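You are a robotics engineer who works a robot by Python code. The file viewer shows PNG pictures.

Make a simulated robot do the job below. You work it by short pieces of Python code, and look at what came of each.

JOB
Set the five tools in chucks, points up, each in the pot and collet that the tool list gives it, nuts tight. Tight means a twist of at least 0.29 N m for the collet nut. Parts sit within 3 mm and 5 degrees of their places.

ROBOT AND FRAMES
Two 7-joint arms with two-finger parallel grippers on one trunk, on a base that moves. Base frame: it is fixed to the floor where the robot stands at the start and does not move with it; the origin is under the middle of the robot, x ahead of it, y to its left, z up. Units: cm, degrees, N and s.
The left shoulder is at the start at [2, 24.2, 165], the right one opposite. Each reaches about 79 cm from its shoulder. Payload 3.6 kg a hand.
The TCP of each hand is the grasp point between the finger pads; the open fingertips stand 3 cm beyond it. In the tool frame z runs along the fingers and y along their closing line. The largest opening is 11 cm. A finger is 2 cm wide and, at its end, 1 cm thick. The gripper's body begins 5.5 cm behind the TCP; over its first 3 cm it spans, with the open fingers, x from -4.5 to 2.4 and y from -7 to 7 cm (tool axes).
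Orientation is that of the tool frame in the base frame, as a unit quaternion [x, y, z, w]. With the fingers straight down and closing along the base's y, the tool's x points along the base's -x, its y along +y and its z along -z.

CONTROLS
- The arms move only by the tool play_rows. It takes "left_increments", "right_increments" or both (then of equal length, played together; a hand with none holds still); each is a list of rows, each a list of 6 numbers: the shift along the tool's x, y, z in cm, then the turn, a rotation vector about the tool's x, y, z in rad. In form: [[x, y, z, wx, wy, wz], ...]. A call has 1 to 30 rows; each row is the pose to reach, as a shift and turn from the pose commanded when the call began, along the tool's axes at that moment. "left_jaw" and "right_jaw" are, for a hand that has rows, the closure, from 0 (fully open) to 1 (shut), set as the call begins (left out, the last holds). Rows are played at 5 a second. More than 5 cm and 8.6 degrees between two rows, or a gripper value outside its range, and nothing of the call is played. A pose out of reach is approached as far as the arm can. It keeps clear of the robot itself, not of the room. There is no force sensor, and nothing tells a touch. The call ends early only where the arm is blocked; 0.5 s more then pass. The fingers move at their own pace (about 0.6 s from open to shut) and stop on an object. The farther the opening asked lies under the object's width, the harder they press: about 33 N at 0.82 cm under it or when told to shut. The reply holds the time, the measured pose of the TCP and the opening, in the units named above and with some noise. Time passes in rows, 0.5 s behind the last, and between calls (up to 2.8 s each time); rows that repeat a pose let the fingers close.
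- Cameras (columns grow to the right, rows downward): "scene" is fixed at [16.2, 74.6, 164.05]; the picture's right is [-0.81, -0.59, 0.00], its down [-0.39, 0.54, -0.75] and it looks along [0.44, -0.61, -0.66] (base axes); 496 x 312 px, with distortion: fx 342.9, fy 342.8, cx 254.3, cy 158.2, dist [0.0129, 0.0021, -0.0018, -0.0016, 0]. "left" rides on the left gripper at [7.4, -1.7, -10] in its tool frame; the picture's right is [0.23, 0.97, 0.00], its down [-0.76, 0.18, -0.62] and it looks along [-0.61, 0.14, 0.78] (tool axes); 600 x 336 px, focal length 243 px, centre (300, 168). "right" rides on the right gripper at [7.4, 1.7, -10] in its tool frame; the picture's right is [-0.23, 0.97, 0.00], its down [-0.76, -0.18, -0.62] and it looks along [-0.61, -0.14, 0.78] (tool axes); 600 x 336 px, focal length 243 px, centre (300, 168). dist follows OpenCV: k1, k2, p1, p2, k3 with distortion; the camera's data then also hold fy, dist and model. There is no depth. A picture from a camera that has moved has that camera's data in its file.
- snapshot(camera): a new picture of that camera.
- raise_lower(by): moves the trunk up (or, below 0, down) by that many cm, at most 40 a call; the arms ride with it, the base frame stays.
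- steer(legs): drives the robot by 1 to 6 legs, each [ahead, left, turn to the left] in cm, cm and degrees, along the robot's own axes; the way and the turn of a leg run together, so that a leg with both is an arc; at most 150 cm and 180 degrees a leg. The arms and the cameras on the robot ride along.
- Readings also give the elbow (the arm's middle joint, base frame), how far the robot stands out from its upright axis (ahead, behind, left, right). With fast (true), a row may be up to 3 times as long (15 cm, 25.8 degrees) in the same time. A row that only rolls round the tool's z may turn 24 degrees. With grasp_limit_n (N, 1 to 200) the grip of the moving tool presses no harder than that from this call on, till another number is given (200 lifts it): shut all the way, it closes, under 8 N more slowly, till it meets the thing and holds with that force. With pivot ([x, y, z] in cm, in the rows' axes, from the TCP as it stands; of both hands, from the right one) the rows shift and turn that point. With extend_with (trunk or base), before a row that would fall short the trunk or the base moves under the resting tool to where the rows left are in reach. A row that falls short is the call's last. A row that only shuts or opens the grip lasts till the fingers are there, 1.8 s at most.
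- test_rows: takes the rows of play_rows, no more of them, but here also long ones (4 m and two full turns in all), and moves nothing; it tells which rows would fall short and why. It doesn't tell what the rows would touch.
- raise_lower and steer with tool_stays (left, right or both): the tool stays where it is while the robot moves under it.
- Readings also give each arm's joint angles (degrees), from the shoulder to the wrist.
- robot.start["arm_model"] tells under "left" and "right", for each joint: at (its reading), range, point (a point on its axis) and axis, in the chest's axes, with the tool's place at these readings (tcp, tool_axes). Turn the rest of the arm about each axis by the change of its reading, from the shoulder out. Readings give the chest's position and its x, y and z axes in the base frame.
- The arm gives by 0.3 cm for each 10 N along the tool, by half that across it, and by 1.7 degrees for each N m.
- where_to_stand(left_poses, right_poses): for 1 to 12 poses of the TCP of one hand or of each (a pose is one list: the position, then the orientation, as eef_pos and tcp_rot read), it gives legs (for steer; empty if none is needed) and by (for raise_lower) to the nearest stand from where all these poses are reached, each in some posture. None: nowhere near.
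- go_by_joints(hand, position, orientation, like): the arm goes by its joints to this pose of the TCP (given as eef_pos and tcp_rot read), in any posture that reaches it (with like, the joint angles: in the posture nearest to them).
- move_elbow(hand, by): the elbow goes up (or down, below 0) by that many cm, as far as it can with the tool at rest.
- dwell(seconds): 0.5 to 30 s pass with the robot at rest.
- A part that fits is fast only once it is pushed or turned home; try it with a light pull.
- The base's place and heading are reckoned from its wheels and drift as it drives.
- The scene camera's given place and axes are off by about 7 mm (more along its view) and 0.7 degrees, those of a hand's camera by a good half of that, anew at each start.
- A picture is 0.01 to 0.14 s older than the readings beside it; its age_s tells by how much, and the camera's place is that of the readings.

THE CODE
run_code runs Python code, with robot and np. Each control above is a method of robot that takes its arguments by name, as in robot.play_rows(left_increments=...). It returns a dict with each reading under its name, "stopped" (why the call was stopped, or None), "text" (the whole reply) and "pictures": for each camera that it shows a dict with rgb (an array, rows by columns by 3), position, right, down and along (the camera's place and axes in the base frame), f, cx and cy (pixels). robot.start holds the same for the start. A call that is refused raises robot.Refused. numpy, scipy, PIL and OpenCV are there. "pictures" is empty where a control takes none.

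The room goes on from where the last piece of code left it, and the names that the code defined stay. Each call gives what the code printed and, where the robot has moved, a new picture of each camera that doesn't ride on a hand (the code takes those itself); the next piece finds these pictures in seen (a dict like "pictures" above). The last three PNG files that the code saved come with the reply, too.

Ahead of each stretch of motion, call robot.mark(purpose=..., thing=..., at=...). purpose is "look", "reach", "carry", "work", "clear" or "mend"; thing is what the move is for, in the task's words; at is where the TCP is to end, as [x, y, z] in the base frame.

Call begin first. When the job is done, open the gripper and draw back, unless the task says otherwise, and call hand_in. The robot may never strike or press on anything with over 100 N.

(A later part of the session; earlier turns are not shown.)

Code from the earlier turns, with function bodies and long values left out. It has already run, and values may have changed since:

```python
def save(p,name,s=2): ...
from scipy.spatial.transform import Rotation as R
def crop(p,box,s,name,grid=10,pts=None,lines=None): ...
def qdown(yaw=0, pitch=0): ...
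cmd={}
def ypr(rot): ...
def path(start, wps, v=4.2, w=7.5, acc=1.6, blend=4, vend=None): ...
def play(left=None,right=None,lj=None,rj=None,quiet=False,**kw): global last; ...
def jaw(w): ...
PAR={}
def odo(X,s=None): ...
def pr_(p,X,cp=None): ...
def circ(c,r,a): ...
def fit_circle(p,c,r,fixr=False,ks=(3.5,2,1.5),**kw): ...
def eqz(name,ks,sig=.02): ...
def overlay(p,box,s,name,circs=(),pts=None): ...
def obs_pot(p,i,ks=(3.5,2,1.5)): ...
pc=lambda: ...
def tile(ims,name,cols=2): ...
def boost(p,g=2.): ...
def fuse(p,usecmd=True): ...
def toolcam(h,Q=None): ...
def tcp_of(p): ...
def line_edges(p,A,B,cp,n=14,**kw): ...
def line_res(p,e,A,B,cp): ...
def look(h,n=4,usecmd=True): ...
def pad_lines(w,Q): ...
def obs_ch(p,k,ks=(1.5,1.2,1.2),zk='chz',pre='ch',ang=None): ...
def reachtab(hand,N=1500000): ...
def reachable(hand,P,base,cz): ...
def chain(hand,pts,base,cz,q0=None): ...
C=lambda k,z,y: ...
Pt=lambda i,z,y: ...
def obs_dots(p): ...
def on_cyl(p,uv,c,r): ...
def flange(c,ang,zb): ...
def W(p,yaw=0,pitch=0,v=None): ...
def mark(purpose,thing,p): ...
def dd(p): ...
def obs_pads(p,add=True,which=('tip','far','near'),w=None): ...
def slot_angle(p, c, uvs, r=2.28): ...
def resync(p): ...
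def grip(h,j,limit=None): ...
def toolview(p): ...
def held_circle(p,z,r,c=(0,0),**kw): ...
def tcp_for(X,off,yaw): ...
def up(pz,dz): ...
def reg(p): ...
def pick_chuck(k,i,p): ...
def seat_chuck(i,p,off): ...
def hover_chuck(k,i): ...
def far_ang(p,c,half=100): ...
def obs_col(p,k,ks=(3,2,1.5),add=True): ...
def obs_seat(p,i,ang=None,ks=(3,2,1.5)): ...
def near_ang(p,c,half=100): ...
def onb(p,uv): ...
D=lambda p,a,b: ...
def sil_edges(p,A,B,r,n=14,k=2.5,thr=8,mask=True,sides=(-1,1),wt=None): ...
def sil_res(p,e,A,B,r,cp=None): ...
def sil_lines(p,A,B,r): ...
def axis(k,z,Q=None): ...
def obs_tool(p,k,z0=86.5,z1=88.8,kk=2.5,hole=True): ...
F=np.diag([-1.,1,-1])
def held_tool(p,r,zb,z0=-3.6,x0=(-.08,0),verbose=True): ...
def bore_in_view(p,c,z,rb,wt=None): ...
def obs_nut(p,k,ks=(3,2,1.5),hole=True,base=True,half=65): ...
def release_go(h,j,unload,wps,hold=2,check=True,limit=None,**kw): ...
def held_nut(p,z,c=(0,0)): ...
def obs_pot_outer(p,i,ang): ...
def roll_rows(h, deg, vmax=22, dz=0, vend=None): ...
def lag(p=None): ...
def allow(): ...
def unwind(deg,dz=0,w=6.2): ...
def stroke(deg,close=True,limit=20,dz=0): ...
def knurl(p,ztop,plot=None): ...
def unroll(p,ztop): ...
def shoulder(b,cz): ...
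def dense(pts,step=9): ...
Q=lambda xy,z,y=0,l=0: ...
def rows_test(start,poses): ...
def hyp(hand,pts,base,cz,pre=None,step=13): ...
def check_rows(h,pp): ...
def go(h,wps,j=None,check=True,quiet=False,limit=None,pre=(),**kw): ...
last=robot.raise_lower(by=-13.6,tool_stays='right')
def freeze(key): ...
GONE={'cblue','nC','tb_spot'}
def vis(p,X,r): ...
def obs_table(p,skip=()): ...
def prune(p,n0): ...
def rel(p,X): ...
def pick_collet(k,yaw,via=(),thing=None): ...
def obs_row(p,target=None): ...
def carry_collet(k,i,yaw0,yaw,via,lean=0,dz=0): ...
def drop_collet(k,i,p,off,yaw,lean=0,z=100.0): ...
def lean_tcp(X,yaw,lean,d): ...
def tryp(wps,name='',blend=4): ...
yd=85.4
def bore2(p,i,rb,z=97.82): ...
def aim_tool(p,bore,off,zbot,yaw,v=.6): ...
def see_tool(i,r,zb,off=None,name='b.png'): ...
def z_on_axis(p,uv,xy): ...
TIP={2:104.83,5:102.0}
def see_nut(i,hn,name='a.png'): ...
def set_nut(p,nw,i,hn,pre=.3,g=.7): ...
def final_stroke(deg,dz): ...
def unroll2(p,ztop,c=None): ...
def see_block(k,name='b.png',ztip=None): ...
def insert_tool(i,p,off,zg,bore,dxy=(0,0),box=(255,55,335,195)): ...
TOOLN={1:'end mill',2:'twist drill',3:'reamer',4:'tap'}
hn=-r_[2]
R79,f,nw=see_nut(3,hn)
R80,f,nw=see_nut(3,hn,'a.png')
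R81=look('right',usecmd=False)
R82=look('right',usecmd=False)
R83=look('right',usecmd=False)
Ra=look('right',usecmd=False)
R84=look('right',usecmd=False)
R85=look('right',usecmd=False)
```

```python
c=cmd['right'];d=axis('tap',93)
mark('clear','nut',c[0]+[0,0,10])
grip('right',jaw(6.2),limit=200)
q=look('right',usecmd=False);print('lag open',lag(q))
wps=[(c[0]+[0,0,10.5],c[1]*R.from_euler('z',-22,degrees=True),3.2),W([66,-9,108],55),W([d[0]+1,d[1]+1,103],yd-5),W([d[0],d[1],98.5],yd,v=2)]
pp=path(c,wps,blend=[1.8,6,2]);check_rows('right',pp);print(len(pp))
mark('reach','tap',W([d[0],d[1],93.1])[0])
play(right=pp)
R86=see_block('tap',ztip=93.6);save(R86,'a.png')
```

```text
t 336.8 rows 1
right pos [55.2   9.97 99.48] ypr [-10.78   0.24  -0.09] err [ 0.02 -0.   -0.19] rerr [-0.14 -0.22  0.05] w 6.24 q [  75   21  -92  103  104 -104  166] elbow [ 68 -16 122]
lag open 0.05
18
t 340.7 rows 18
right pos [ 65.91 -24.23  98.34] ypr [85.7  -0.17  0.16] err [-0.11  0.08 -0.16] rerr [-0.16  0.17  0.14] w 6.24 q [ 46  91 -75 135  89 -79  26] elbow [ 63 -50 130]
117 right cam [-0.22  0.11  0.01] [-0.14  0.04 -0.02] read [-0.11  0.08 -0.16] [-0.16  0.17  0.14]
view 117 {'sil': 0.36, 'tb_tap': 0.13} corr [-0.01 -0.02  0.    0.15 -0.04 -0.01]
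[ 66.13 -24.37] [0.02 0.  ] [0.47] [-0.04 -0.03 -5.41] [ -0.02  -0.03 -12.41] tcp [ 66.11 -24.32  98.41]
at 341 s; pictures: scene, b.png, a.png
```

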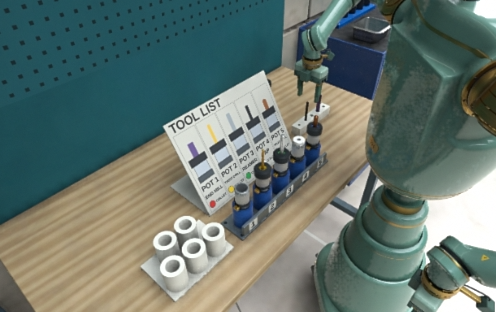

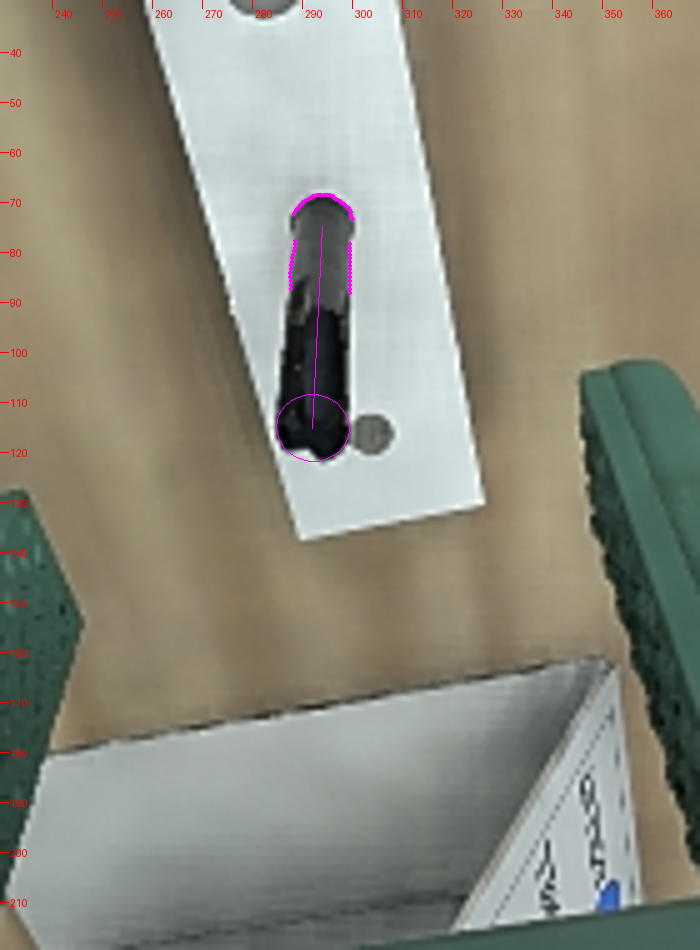

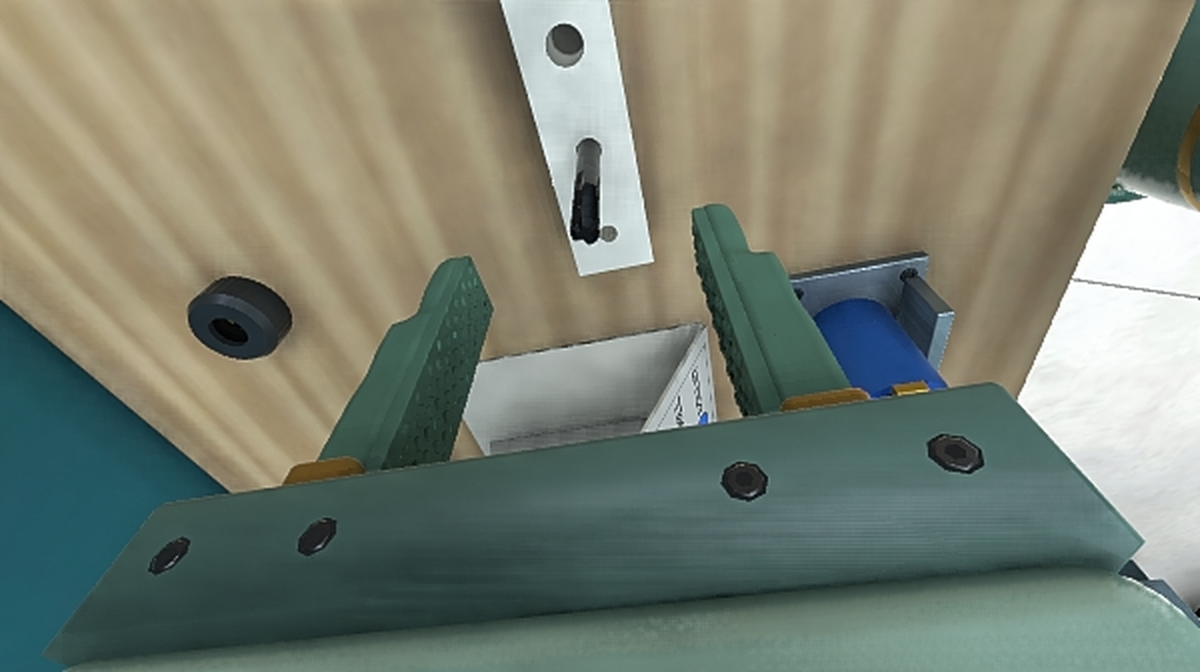

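```python
c=cmd['right'];P,_=tcp_of(R86);d=axis('tap',93)
dl=odo(np.array([d[0],d[1],93.05]))-odo(P)
go('right',[(c[0]+dl,c[1],1.5)],j=jaw(2.2),limit=200)
R87=see_block('tap',ztip=93.6)
```

```text
t 342.1 rows 5
right pos [ 66.02 -24.4   93.07] ypr [85.7  -0.17  0.16] err [-0.02 -0.04 -0.07] rerr [-0.16  0.17  0.14] w 2.23 q [ 41  86 -79 128  79 -72  25] elbow [ 64 -49 127]
118 right cam [-0.03  0.06  0.01] [-0.26  0.02 -0.01] read [-0.02 -0.04 -0.07] [-0.16  0.17  0.14]
view 118 {'sil': 0.38, 'tb_tap': 0.2} corr [-0.01 -0.02 -0.    0.11 -0.02 -0.01]
[ 66.13 -24.37] [0.02 0.  ] [0.47] [ 0.06  0.11 -0.1 ] [ 0.09  0.1  -7.1 ] tcp [ 66.23 -24.44  93.1 ]
at 342 s; pictures: scene, b.png
```

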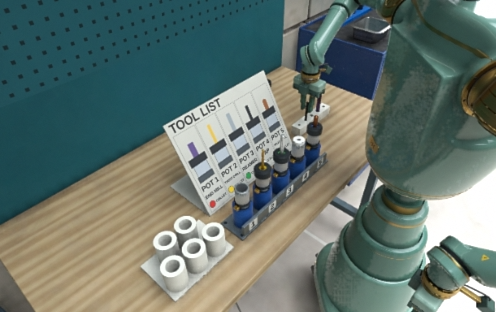

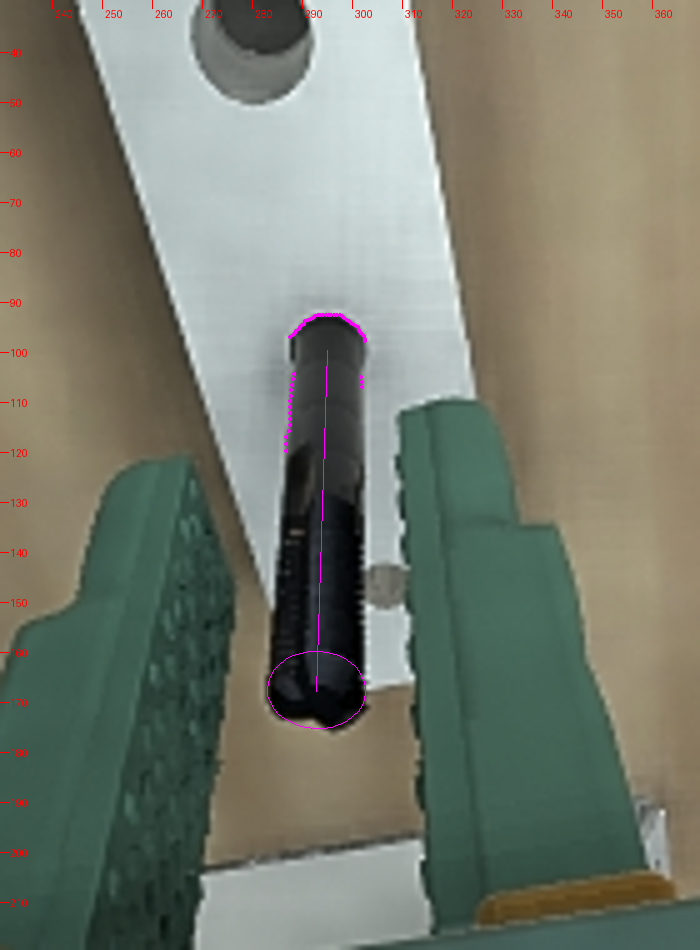

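```python
c=cmd['right']
play(right=[(c[0]+[-0.09,0.0,0],c[1])],rj=jaw(0.35),grasp_limit_n=22);GONE.add('tb_tap')
print(last['right_width']);assert 0.7<last['right_width']<1.1
Rg=look('right',usecmd=False);zg=tcp_of(Rg)[0][2];zb=82.7-zg;print(zg,zb)
s4=PAR['s_4'];zh=97.82+1.2-zb
mark('carry','tap',W([*s4,zg+9.77])[0])
wps=[up(cmd['right'],6.5)+(2.2,),W([67,-13,107],yd),W([60,-1,111.3],yd),W([s4[0]+.12,s4[1]-.08,111.3],yd),W([s4[0]+.12,s4[1]-.08,zh],yd,v=1.2)]
go('right',wps,blend=[2.5,5,3,1])
R88,h,fb,fo,bw=see_tool(4,.475,zb);save(R88,'a.png')
```

```text
t 343.1 rows 1
right pos [ 65.92 -24.27  93.01] ypr [85.7  -0.33  0.15] err [-0.03  0.09 -0.13] rerr [-0.32  0.17  0.14] w 0.93 q [ 41  86 -79 128  79 -73  26] elbow [ 64 -49 127]
0.93
93.07047815827329 -10.370478158273286
t 346.5 rows 15
right pos [ 54.79   1.4  109.24] ypr [85.7  -0.33  0.15] err [ 0.15  0.1  -0.15] rerr [-0.32  0.17  0.14] w 0.93 q [  80   35  -81  127  123 -120   87] elbow [ 72 -22 125]
120 right cam [ 0.03 -0.07 -0.12] [-0.22  0.13 -0.03] read [ 0.15  0.1  -0.15] [-0.32  0.17  0.14]
view 120 {'dgrn': 0.16, 'dblu': 0.33} corr [ 0.   -0.02  0.01  0.05  0.01  0.03]
held tool bottom [ -0.4    0.26 -10.37] tilt [ 1.3  -1.58] r 0.429 n 39 23 rms 0.61
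tcp [ 54.97   1.3  109.28] bottom [54.65  0.87 98.91] seat [54.71  1.35] | outer (array([54.67,  1.33, 97.72]), np.float64(1.808)) | bore (array([54.7 ,  1.32, 97.82]), np.float64(0.548), 37, 0.22)
at 347 s; pictures: scene, b.png, a.png
```

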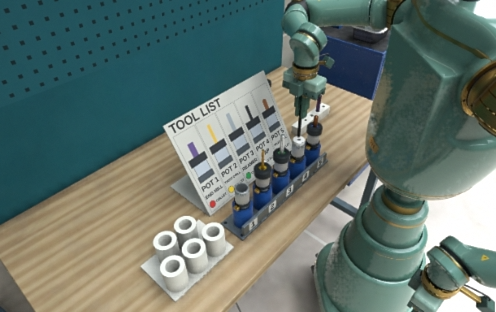

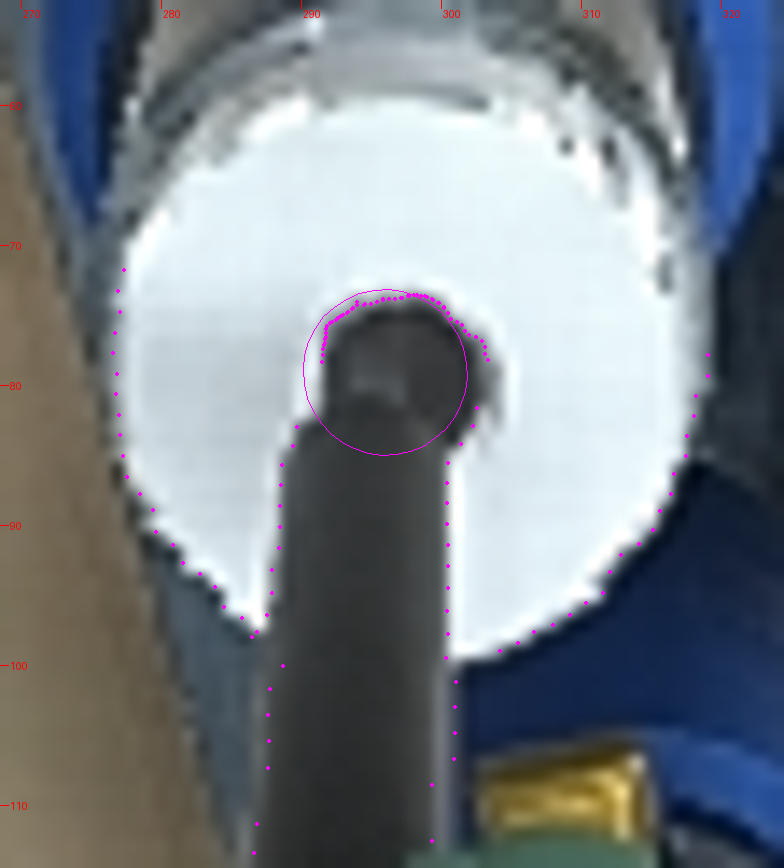

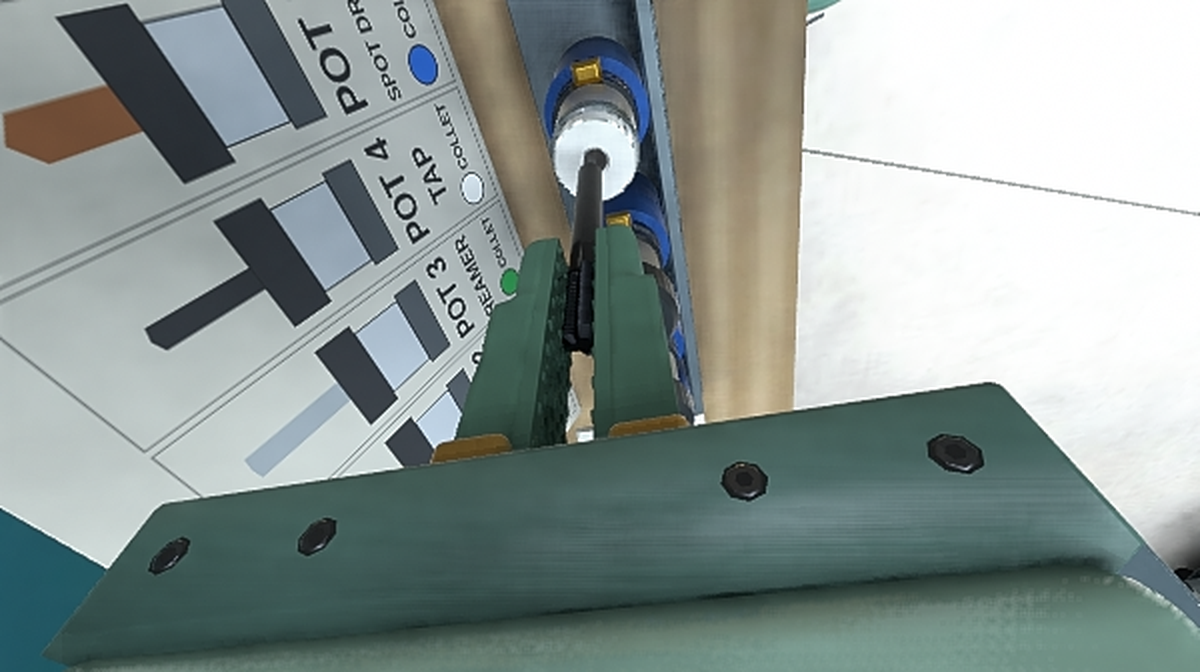

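```python
print('at grasp',rel(Rg,axis('tap',82.7)),rel(Rg,axis('tap',93)))
q=toolview(R88)
g=dict(R88);g['rgb']=np.clip((R88['rgb'].astype(float)-25)*4,0,255).astype(np.uint8)
L=[pr_(q,circ([x,0,zb],.475,np.arange(100,261,10))) for x in (0.,)]
tile([crop(g,(280,66,310,100),24,None,grid=5),crop(g,(280,66,310,100),24,None,grid=5,lines=L)],'b.png')
print(pr_(q,np.array([[0,0,zb],[-.475,0,zb],[0.1-.475,0,zb]])))
print(R88['rgb'][76:86,292:297].mean((1,2)).round())
```

```text
at grasp [  0.06  -0.15 -10.37] [ 0.   -0.13 -0.07]
[[294.04  84.7 ]
 [292.67  79.02]
 [292.96  80.23]]
[74. 71. 66. 69. 74. 61. 52. 54. 57. 56.]
at 347 s; pictures: b.png
```

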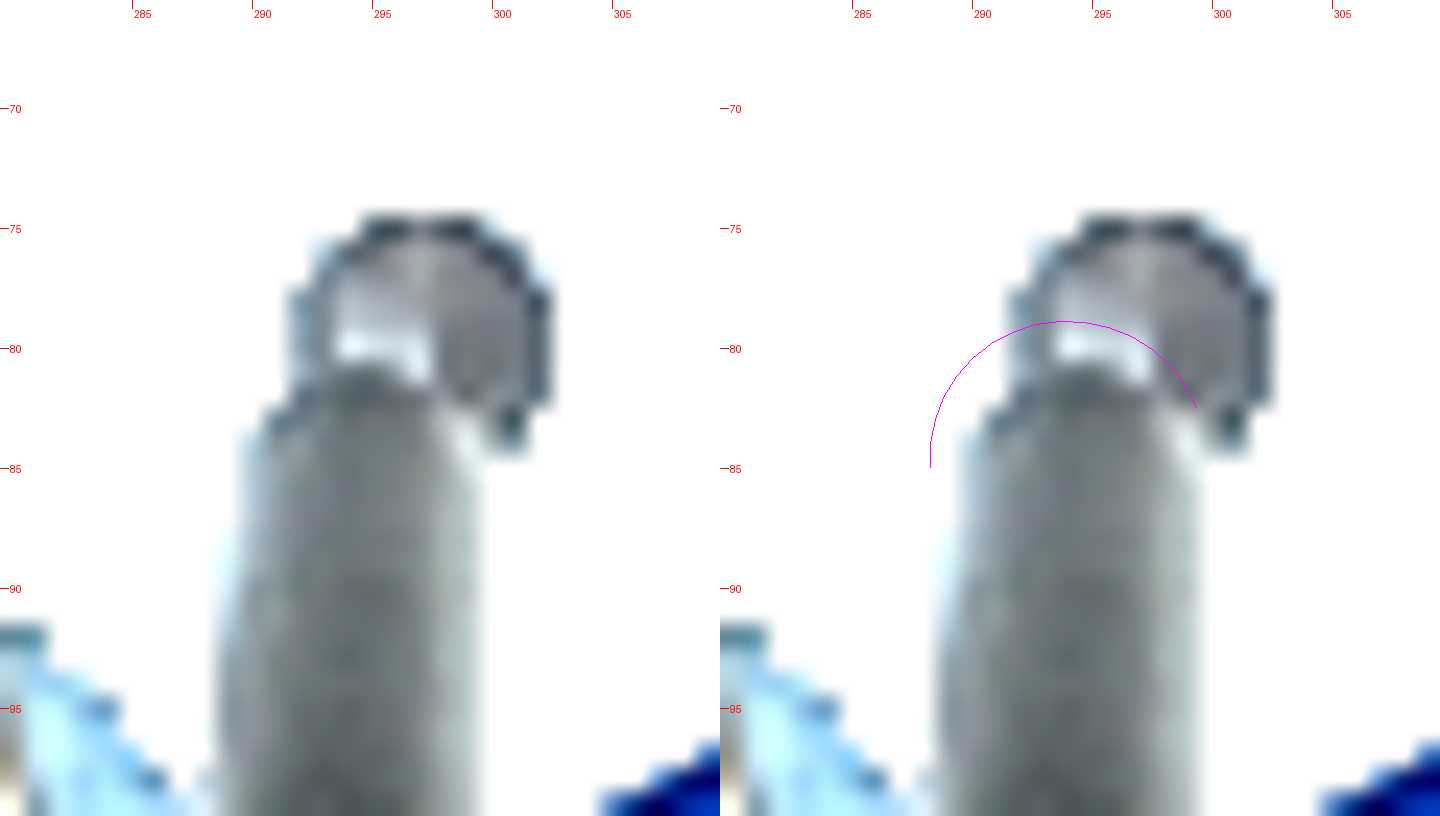

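```python
offt=np.array([0.115,0,zb]);P,Rm=tcp_of(R88);bw=P+Rm.apply(F@offt);print(bw)
c=cmd['right'];dl=odo(np.array([54.69,1.33,98.15]))-odo(bw);print(dl)
go('right',[(c[0]+dl*[.85,.85,1],c[1],.6)],check=False)
R89,h,fb,fo,bw=see_tool(4,.475,zb,offt)
```

```text
[54.95  1.36 98.91]
[-0.26 -0.03 -0.76]
t 347.2 rows 2
right pos [ 54.54   1.34 108.58] ypr [85.7  -0.33  0.15] err [ 0.12  0.06 -0.05] rerr [-0.32  0.17  0.14] w 0.93 q [  79   34  -82  126  122 -120   86] elbow [ 71 -22 125]
121 right cam [ 0.02  0.13 -0.02] [-0.23  0.19  0.07] read [ 0.12  0.06 -0.05] [-0.32  0.17  0.14]
view 121 {'dgrn': 0.18, 'dblu': 0.42} corr [ 0.01 -0.03  0.    0.09  0.02  0.04]
held tool bottom [ -0.24   0.11 -10.37] tilt [ 2.01 -0.1 ] r 0.471 n 45 23 rms 0.46
tcp [ 54.77   1.36 108.64] bottom [54.75  1.43 98.27] seat [54.71  1.35] | outer (array([54.68,  1.34, 97.72]), np.float64(1.811)) | bore (array([54.67,  1.28, 97.82]), np.float64(0.53), 36, 0.14)
at 347 s; pictures: scene, b.png
```

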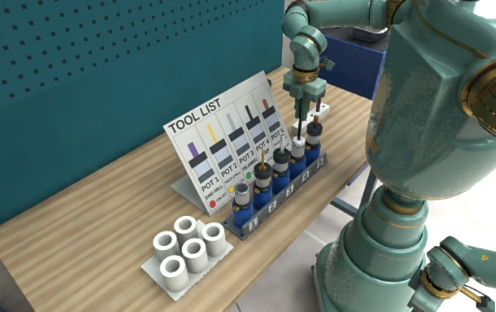

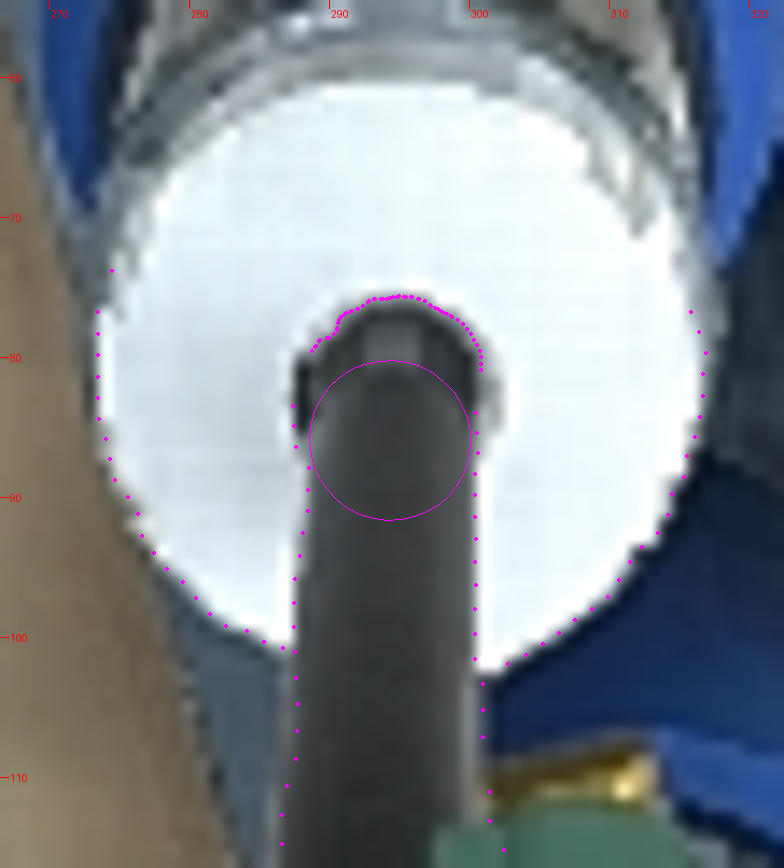

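```python
def insert_tool(i,p,off,zg,bore,dxy=(0,0),dz=.95,box=(255,55,335,195)):
    c=cmd['right'];e0=(p['camtcp'][0]-p['cmd'][0])[2]
    D=np.array([dxy[0],dxy[1],0.])
    play(right=[(c[0]+D+[0,0,-.2],c[1]),(c[0]+D+[0,0,-.2-(dz-.2)*.55],c[1]),(c[0]+D+[0,0,-dz],c[1])])
    q=look('right',usecmd=False);dd(q);obs_row(q)
    P,Rm=tcp_of(q);bw=P+Rm.apply(F@off);e1=(q['camtcp'][0]-q['cmd'][0])[2];print('tcp',P,'bottom',bw,'z err change',round(e1-e0,2))
    a=crop(q,box,6,None)
    if e1-e0>.2 or bw[2]>97.5: a.save('b.png');print('held up?');return q
    c=cmd['right'];yaw=ypr(Rm)[0]
    T=tcp_for([*bore,zg+9.77-0.35],np.array([off[0],off[1],0]),yaw)
    tgt=(c[0]+(odo(T)-odo(P))*np.array([.6,.6,1]),c[1])
    mark('work',TOOLN[i],tgt[0])
    go('right',[(tgt[0]+[0,0,.8],c[1],1.0),(tgt[0],c[1],.5)],check=False,blend=.3)
    q2=look('right',usecmd=False);dd(q2);obs_row(q2)
    P,Rm=tcp_of(q2);print('tcp',P,'expected z',zg+9.77)
    tile([crop(p,box,6,None),a,crop(q2,box,6,None)],'b.png',3);return q2
R90=insert_tool(4,R89,offt,zg,(54.69,1.33),dxy=(-0.06,-0.09),dz=1.0)
```

```text
t 348.1 rows 3
right pos [ 54.5    1.33 107.63] ypr [85.7  -0.25  0.07] err [ 0.14  0.14 -0.  ] rerr [-0.24  0.09  0.14] w 0.93 q [  77   34  -82  127  120 -120   86] elbow [ 72 -22 124]
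122 right cam [-0.09 -0.05  0.11] [-0.24  0.08  0.1 ] read [ 0.14  0.14 -0.  ] [-0.24  0.09  0.14]
view 122 {'dgrn': 0.64, 'dblu': 0.36} corr [ 0.01 -0.03  0.    0.07  0.02  0.06]
tcp [ 54.64   1.22 107.75] bottom [54.64  1.3  97.38] z err change 0.13
t 349.8 rows 7
right pos [ 54.53   1.23 102.75] ypr [85.7  -0.08  0.08] err [0.14 0.05 0.38] rerr [-0.08  0.08  0.14] w 0.93 q [  68   34  -82  124  109 -118   82] elbow [ 70 -23 120]
123 right cam [0.01 0.1  0.5 ] [-0.05  0.01  0.  ] read [0.14 0.05 0.38] [-0.08  0.08  0.14]
view 123 {'dblu': 0.26} corr [-0.   -0.02  0.    0.05  0.    0.02]
tcp [ 54.7    1.23 102.84] expected z 102.84047815827329
at 350 s; pictures: scene, b.png
```

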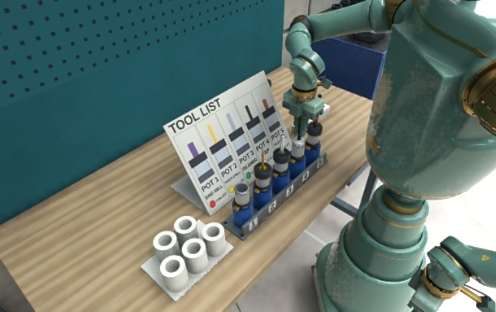

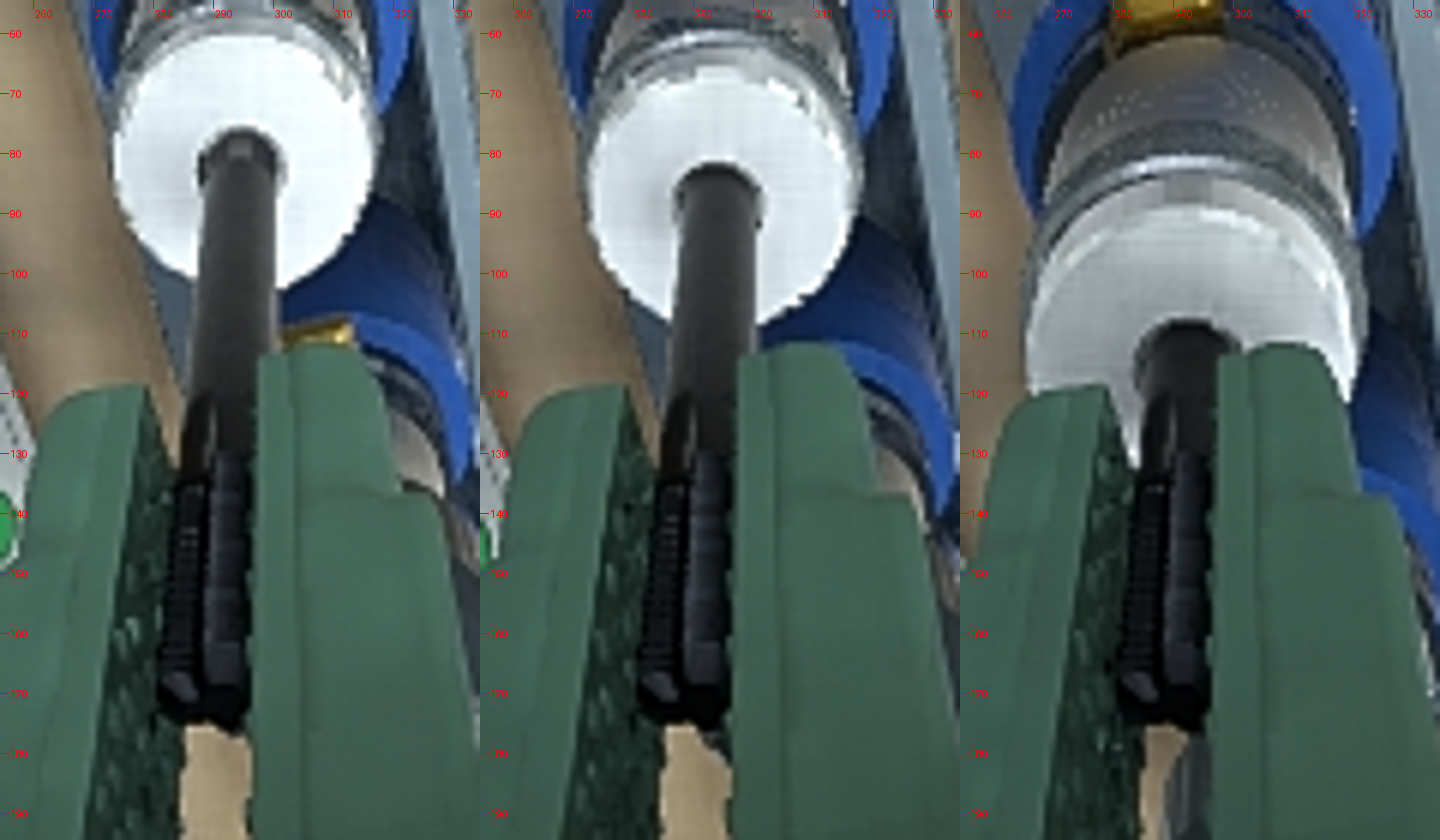

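```python
TIP[4]=103.4
n=PAR['nB'];c=cmd['right'];s4=PAR['s_4']
def nut_tcp(xy,ztop,yaw,lean): return lean_tcp([xy[0],xy[1],ztop-1.26],yaw,lean,2.45)
for lb in (16,18,20,22,24):
    yb=-14;T=nut_tcp(n,84.56,yb,lb)
    wps=[up(c,7)+(2.8,),W([67,-12,110],60,5),W([85,-34,100],5,lb-4),W(T+[-1.5,.4,5],yb,lb),W(T,yb,lb,v=1.5)]
    tryp(wps,('pick',lb,T))
```

```text
('pick', 16, array([ 96.78, -41.71,  85.66])) ok 24
('pick', 18, array([ 96.7 , -41.69,  85.63])) ok 24
('pick', 20, array([ 96.62, -41.67,  85.6 ])) ok 24
('pick', 22, array([ 96.55, -41.65,  85.57])) ok 24
('pick', 24, array([ 96.47, -41.64,  85.54])) ok 24
at 350 s; pictures: scene
```

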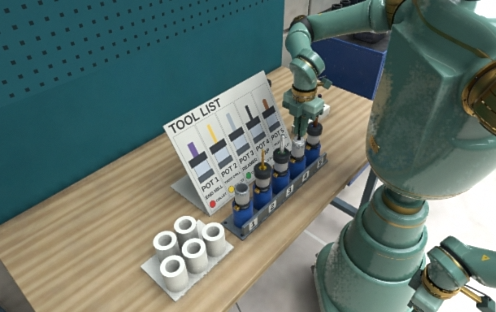

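```python
for lb in (0,6,10,12,14):
    yb=-14;T=nut_tcp(n,84.56,yb,lb)
    wps=[up(c,7)+(2.8,),W([67,-12,110],60,5),W([85,-34,100],5,lb-4),W(T+[-1.5,.4,5],yb,lb),W(T,yb,lb,v=1.5)]
    tryp(wps,('pick',lb,T))
lb=18;T=nut_tcp(n,84.56,yb,lb)
for y4 in (100,130,160):
    T4=nut_tcp(s4,98.89,y4,lb)
    wps=[up(c,7)+(2.8,),W([67,-12,110],60,5),W([85,-34,100],5,lb-4),W(T,yb,lb),W([85,-34,100],25,lb),W([68,-12,110],y4-35,lb),W(T4+[0,0,10],y4,lb),W(T4,y4,lb)]
    tryp(wps,('set',y4))
```

```text
('pick', 0, array([ 97.44, -41.88,  85.75]))  row 21, 22, 23, 24 (row 21: the arm is stretched; short by 1.1 cm and 0.0 degrees; the last pose is in reach with the trunk moved by -20.0 cm
('pick', 6, array([ 97.19, -41.81,  85.74]))  row 23, 24 (row 23: the arm is stretched; short by 1.1 cm and 0.0 degrees; the last pose is in reach with the trunk moved by -15.0 cm; with e
('pick', 10, array([ 97.02, -41.77,  85.71])) ok 24
('pick', 12, array([ 96.94, -41.75,  85.7 ])) ok 24
('pick', 14, array([ 96.86, -41.73,  85.68])) ok 24
('set', 100) ok 41
('set', 130) ok 43
('set', 160) ok 47
at 350 s; pictures: scene
```

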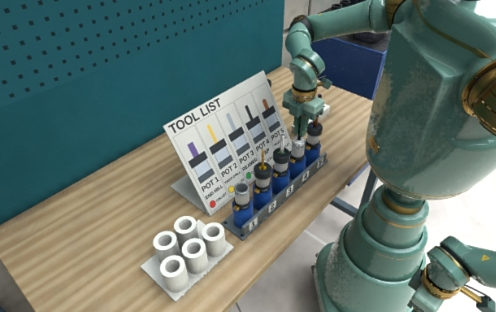

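```python
lb=16;yb=-14;T=nut_tcp(n,84.56,yb,lb);c=cmd['right']
mark('clear','tap',c[0]+[0,0,6])
unl=(c[0]+[0,0,.35],c[1])
wps=[up(unl,6.5)+(2.8,),W([67,-12,110],60,4),W([86,-35,99],5,lb-2),W(T+[-1.8,.45,7.5],yb,lb),W(T+[-.9,.22,4.2],yb,lb,v=2)]
pp=[unl]*2+path(unl,wps,blend=[2,6,5,1.5]);check_rows('right',pp);print(len(pp))
mark('reach','nut',W(T)[0])
play(right=pp,rj=jaw(6.6),grasp_limit_n=200)
R91=look('right',usecmd=False);dd(R91);obs_table(R91);print(PAR['nB'],tcp_of(R91)[0],rel(R91,[*PAR['nB'],84.56]),last['chest position'])
overlay(R91,(0,0,600,336),2,'a.png',[([*PAR['nB'],84.56],1.08),([*PAR['nB'],82.08],2.5)])
```

```text
23
t 355.1 rows 23
right pos [ 95.83 -41.31  89.79] ypr [-13.66  15.89  -0.18] err [ 0.01  0.03 -0.07] rerr [-0.14  0.15  0.12] w 6.68 q [ 50  74 -82  54 103 -50  51] elbow [ 67 -44 124]
124 right cam [ 0.04 -0.12  0.07] [-0.09  0.1  -0.04] read [ 0.01  0.03 -0.07] [-0.14  0.15  0.12]
view 124 {'nB': 0.22} corr [-0.   -0.01 -0.    0.07 -0.04 -0.02]
[ 97.44 -41.88] [ 95.97 -41.57  89.83] [-0.01  0.07 -5.48] [23.94, -10.59, 131.04]
at 355 s; pictures: scene, a.png
```

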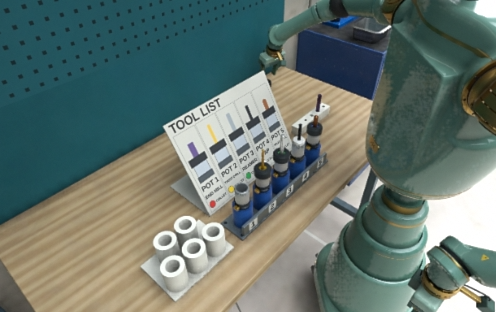

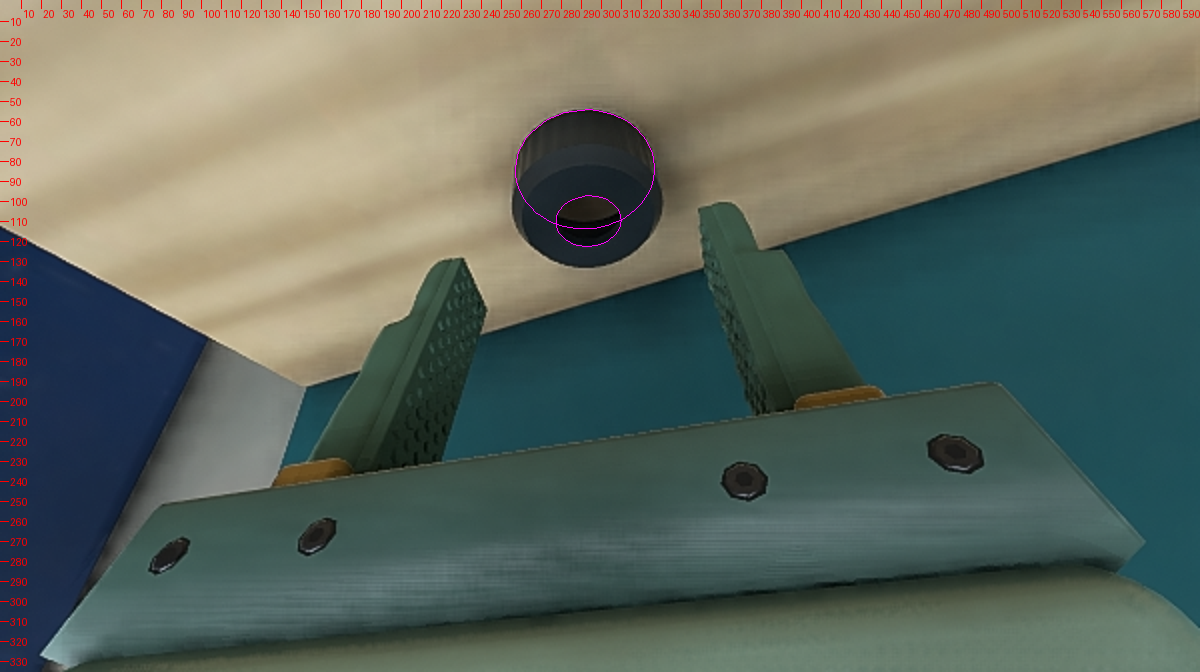

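```python
n=PAR['nB'];T=nut_tcp(n,84.56,yb,lb)+[0,0,-.1];c=cmd['right'];P,_=tcp_of(R91)
go('right',[(c[0]+odo(T)-odo(P),c[1],1.5)])
R92=look('right',usecmd=False);dd(R92);obs_table(R92);r_=rel(R92,[*PAR['nB'],84.56]);print(r_,tcp_of(R92)[0],ypr(tcp_of(R92)[1]))
assert abs(r_[1])<.3
grip('right',jaw(4.1),limit=7.5);GONE.add('nB');print(last['right_width'])
R93=look('right',usecmd=False);dd(R93)
f=fit_circle(R93,[*PAR['nB'],84.56],1.082,wt=None,ks=(4,2,1.5),mask=False,thr=4);print(f[0],f[1],len(f[2]),f[3])
nb_rel=rel(R93,f[0]);Rg93=tcp_of(R93)[1];nb_axis=Rg93.inv().apply([0,0,1.]);print(nb_rel,ypr(Rg93))
overlay(R93,(200,60,400,230),5,'a.png',[(f[0],1.08),([*f[0][:2],82.08],2.5)],f[2])
```

```text
t 356.9 rows 4
right pos [ 96.74 -41.37  85.51] ypr [-13.66  15.89  -0.18] err [ 0.11  0.11 -0.07] rerr [-0.14  0.15  0.12] w 6.68 q [ 47  63 -79  37 108 -48  39] elbow [ 67 -40 119]
125 right cam [0.07 0.01 0.04] [-0.11  0.14 -0.07] read [ 0.11  0.11 -0.07] [-0.14  0.15  0.12]
view 125 {'nB': 0.25} corr [-0.   -0.   -0.    0.05 -0.04  0.01]
[ 0.35 -0.11 -1.15] [ 96.83 -41.61  85.57] [-13.93  15.89  -0.17]
t 359.1 rows 1
right pos [ 96.7  -41.34  85.51] ypr [-13.66  15.89  -0.18] err [ 0.07  0.14 -0.07] rerr [-0.14  0.15  0.12] w 5.01 q [ 47  64 -79  37 108 -48  40] elbow [ 67 -40 119]
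5.01
126 right cam [0.03 0.05 0.04] [-0.13  0.16 -0.08] read [ 0.07  0.14 -0.07] [-0.14  0.15  0.12]
[ 97.26 -41.65  84.56] 1.0770112894641846 44 0.19368206588287135
[ 0.23  0.02 -1.11] [-13.93  15.88  -0.18]
at 359 s; pictures: scene, a.png
```

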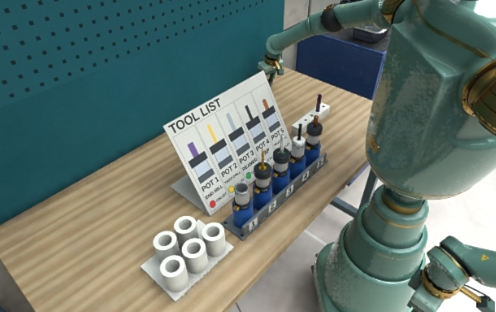

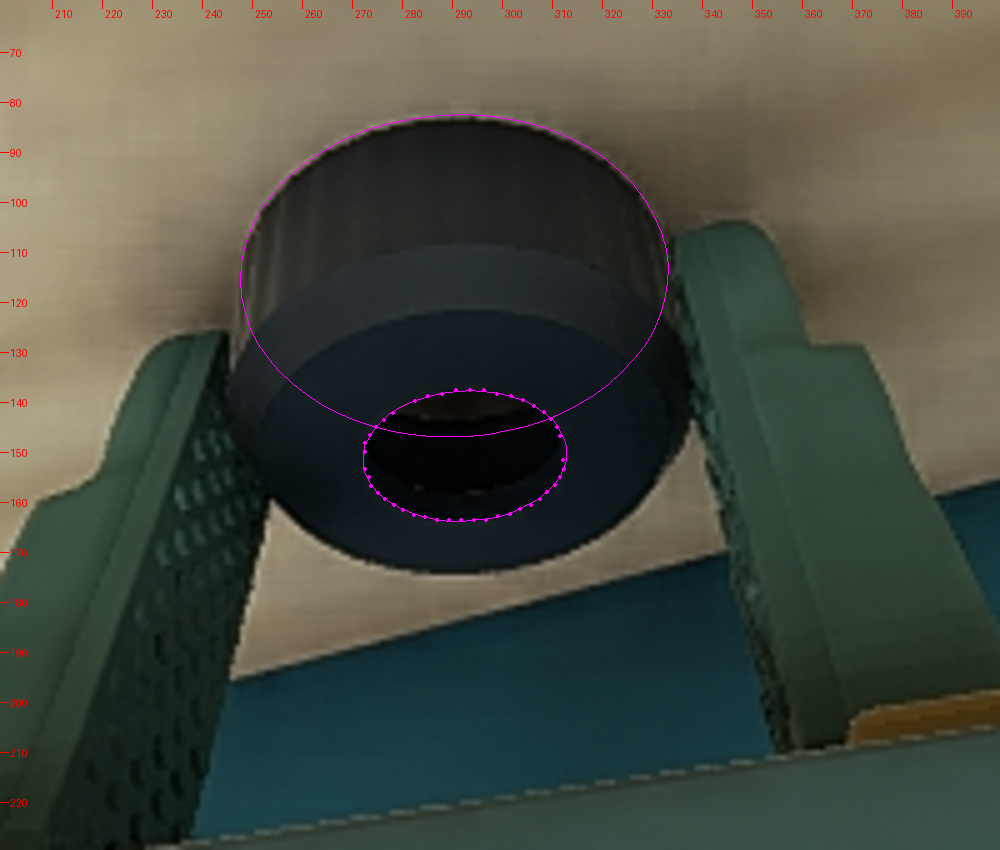

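```python
y4=135;lb=15.9
def tcp_lean(X,relv,yaw,lean): return np.array(X,float)-qdown(yaw,lean).apply(F@relv)
T=tcp_lean([*s4,98.89],nb_rel,y4,lb);print(T)
mark('carry','nut',W(T)[0])
c=cmd['right']
go('right',[(c[0]+[-1,.3,6],c[1],2.5),W([85,-34,100.5],28,lb),W([68,-12,110.5],y4-38,lb),W(T+[0,0,10.3],y4,lb),W(T+[0,0,8],y4,lb,v=1.3)],blend=[3,5,6,1],j=jaw(4.1),limit=25)
def see_nut_lean(i,name='a.png'):
    p=look('right',usecmd=False);dd(p);obs_row(p);s=PAR['s_%d'%i]
    P,Rm=tcp_of(p);nw=P+Rm.apply(F@nb_rel)
    f=fit_circle(p,nw,1.082,wt=None,ks=(3,2,1.5),mask=False,thr=4,fixr=True)
    print('tcp',P,'nut',nw,'fit',f[0],len(f[2]),round(f[3],2),'seat',s,'d',nw[:2]-s,'tilt',np.degrees(Rm.apply(nb_axis)[:2]),allow())
    overlay(p,(190,0,400,220),4,name,[([*s,90.2],PAR['potro'][0]),([*s,97.72],1.778),(nw-[0,0,2.48],2.5)],f[2])
    return p,f,nw
R94,f,nw=see_nut_lean(4)
```

```text
[55.1   0.99 99.89]
t 364.9 rows 26
right pos [ 55.02   1.18 107.65] ypr [135.22  15.79   0.29] err [ 0.11  0.16 -0.24] rerr [-0.27  0.12  0.13] w 5.0 q [  70   44  -74  129  112 -102   18] elbow [ 71 -28 122]
127 right cam [ 0.04  0.16 -0.16] [-0.1   0.09  0.1 ] read [ 0.11  0.16 -0.24] [-0.27  0.12  0.13]
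view 127 {'dred': 0.06, 'dyel': 0.28, 'dgrn': 0.42} corr [ 0.04 -0.02  0.    0.05  0.08  0.07]
tcp [ 55.21   1.23 107.76] nut [ 54.83   1.59 106.76] fit [ 54.83   1.59 106.76] 45 0.19 seat [54.71  1.35] d [0.12 0.24] tilt [0.22 0.26] ["right joints allow a turn about the tool's z of: [160.0, -220.0]"]
at 365 s; pictures: scene, a.png
```

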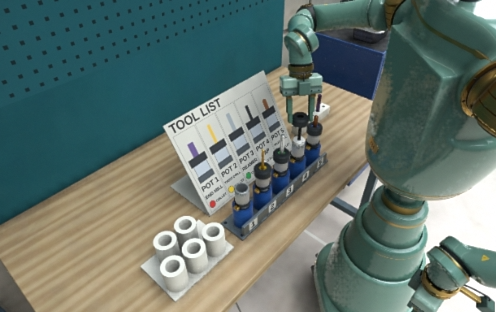

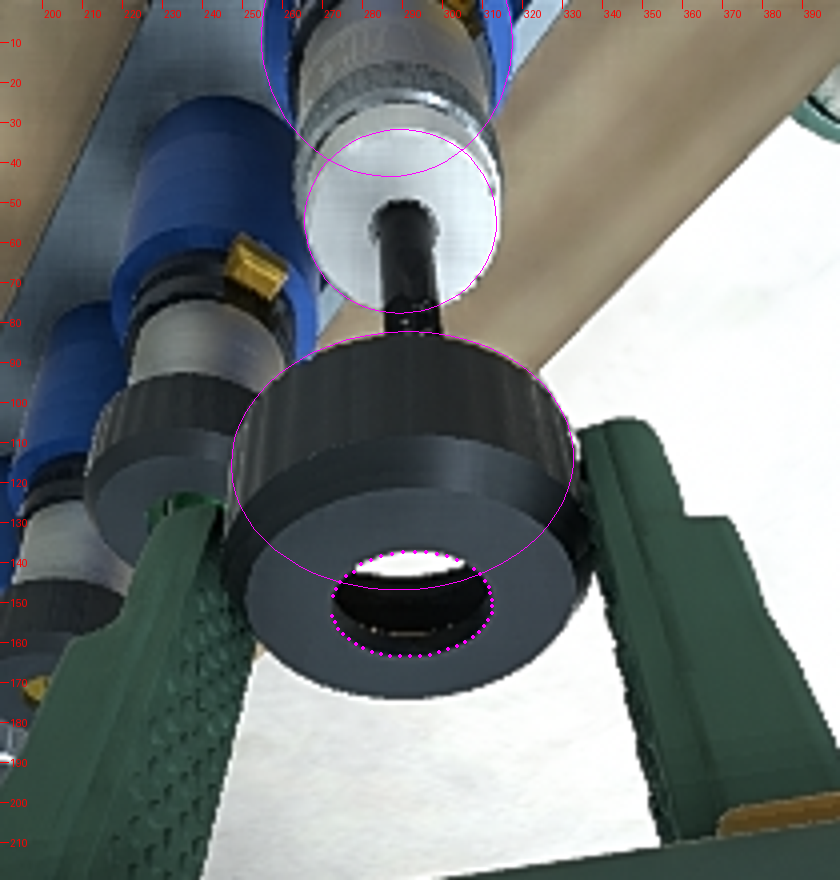

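```python
c=cmd['right'];d=odo(np.array([54.70,1.34,100.75]))-odo(nw);d[:2]*=.8
go('right',[(c[0]+d*[1,1,0]+[0,0,-1.2],c[1],1.2),(c[0]+d,c[1],1.8)],blend=.6)
R95,f,nw=see_nut_lean(4,'a.png')
assert np.linalg.norm(nw[:2]-s4)<.25
set_nut(R95,nw,4,None,pre=.2)
R96,f,nw=see_nut_lean(4,'b.png')
```

```text
t 366.2 rows 5
right pos [ 54.89   0.86 101.75] ypr [135.22  15.79   0.29] err [ 0.08  0.04 -0.13] rerr [-0.27  0.12  0.13] w 5.0 q [ 61  45 -76 126 100 -97  12] elbow [ 70 -30 119]
128 right cam [-0.07  0.04  0.07] [-0.17  0.17  0.02] read [ 0.08  0.04 -0.13] [-0.27  0.12  0.13]
view 128 {'dred': 0.21, 'dyel': 0.34, 'dgrn': 0.32} corr [-0.   -0.02 -0.02  0.09  0.01  0.01]
tcp [ 55.09   0.84 101.86] nut [ 54.7    1.2  100.86] fit [ 54.7    1.2  100.86] 41 0.25 seat [54.71  1.35] d [-0.01 -0.16] tilt [0.26 0.33] ["right joints allow a turn about the tool's z of: [160.0, -190.0]"]
t 367.3 rows 4
right pos [54.8   0.94 99.73] ypr [135.28  15.86  -0.19] err [-0.01  0.01  0.02] rerr [ 0.1  -0.16  0.07] w 5.0 q [ 58  44 -76 125  96 -95  10] elbow [ 69 -30 117]
129 right cam [-0.09 -0.15  0.27] [ 0.1  -0.11 -0.02] read [-0.01  0.01  0.02] [ 0.1  -0.16  0.07]
view 129 {'dred': 0.07, 'dyel': 0.3, 'dgrn': 0.45} corr [ 0.01 -0.03 -0.02  0.12  0.04  0.05]
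tcp [55.06  0.86 99.91] nut [54.68  1.22 98.91] fit [54.68  1.22 98.91] 39 0.21 seat [54.71  1.35] d [-0.03 -0.13] tilt [-0.03 -0.  ] ["right joints allow a turn about the tool's z of: [160.0, -180.0]"]
at 367 s; pictures: scene, a.png, b.png
```

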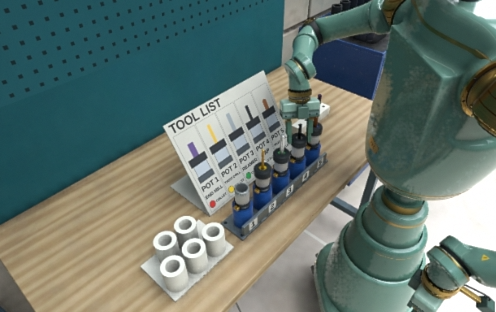

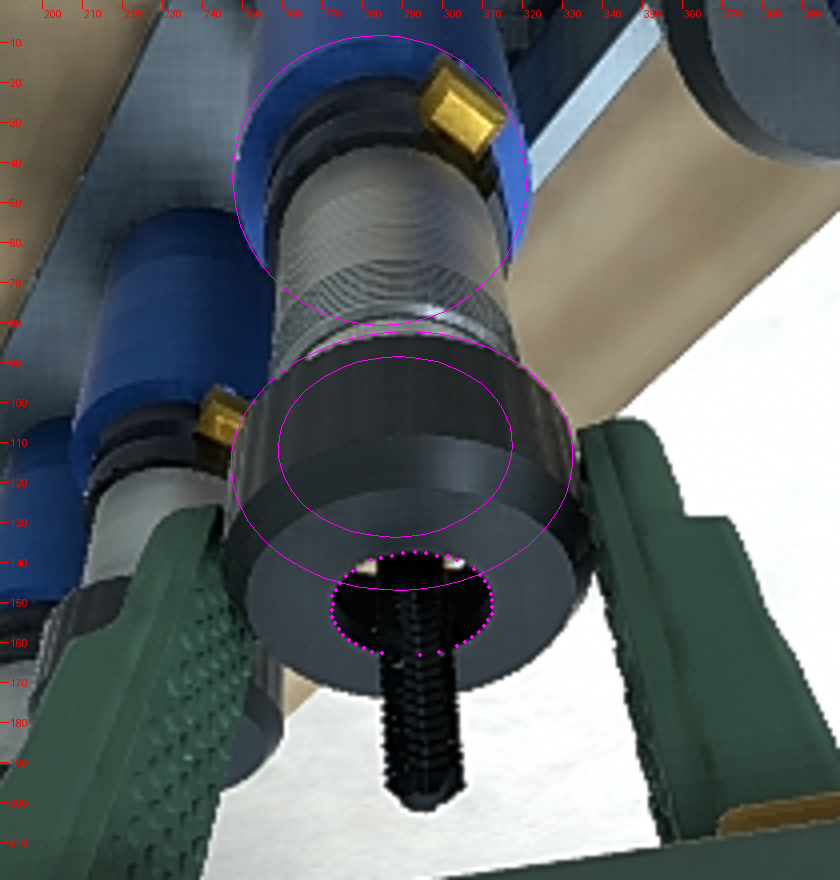

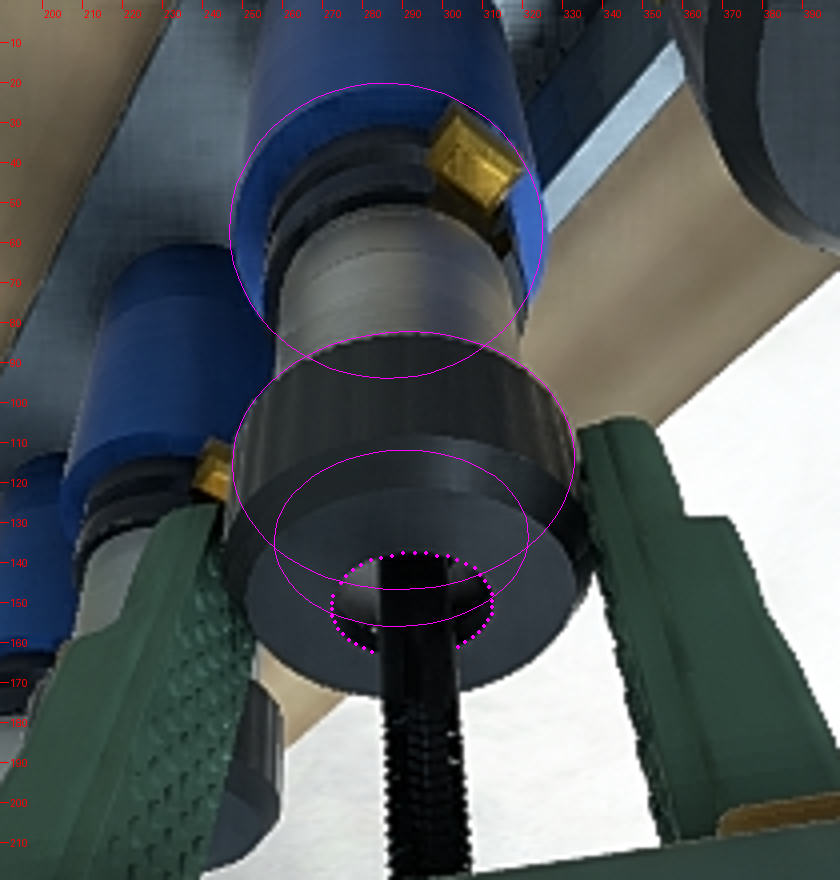

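```python
c=cmd['right'];P,Rm=tcp_of(R96)
err=odo(P)-c[0];err[2]=0.1
tgt=odo(np.array([54.69,1.28,99.85]))-err*[.5,.5,1]
y0,y1=135,296
w=np.array([0,3,8,14,20,22,22,22,22,18,10.]);a=y0+np.cumsum(w)/w.sum()*(y1-y0)
fl=np.array([0,.25,.6,.88,1,1,1,1,1,1,1])
pp=[(c[0]+(tgt-c[0])*k+[0,0,.15*(1-k)],W([0,0,0],y,lb*(1-k))[1]) for y,k in zip(a,fl)]
print([round(np.degrees((pp[i][1].inv()*pp[i+1][1]).magnitude()),1) for i in range(len(pp)-1)])
try: check_rows('right',pp);print('ok')
except Exception as e: print(e)
```

```text
[np.float64(5.0), np.float64(9.7), np.float64(14.7), np.float64(20.1), np.float64(22.0), np.float64(22.0), np.float64(22.0), np.float64(22.0), np.float64(18.0), np.float64(10.0)]
ok
at 367 s; pictures: scene
```

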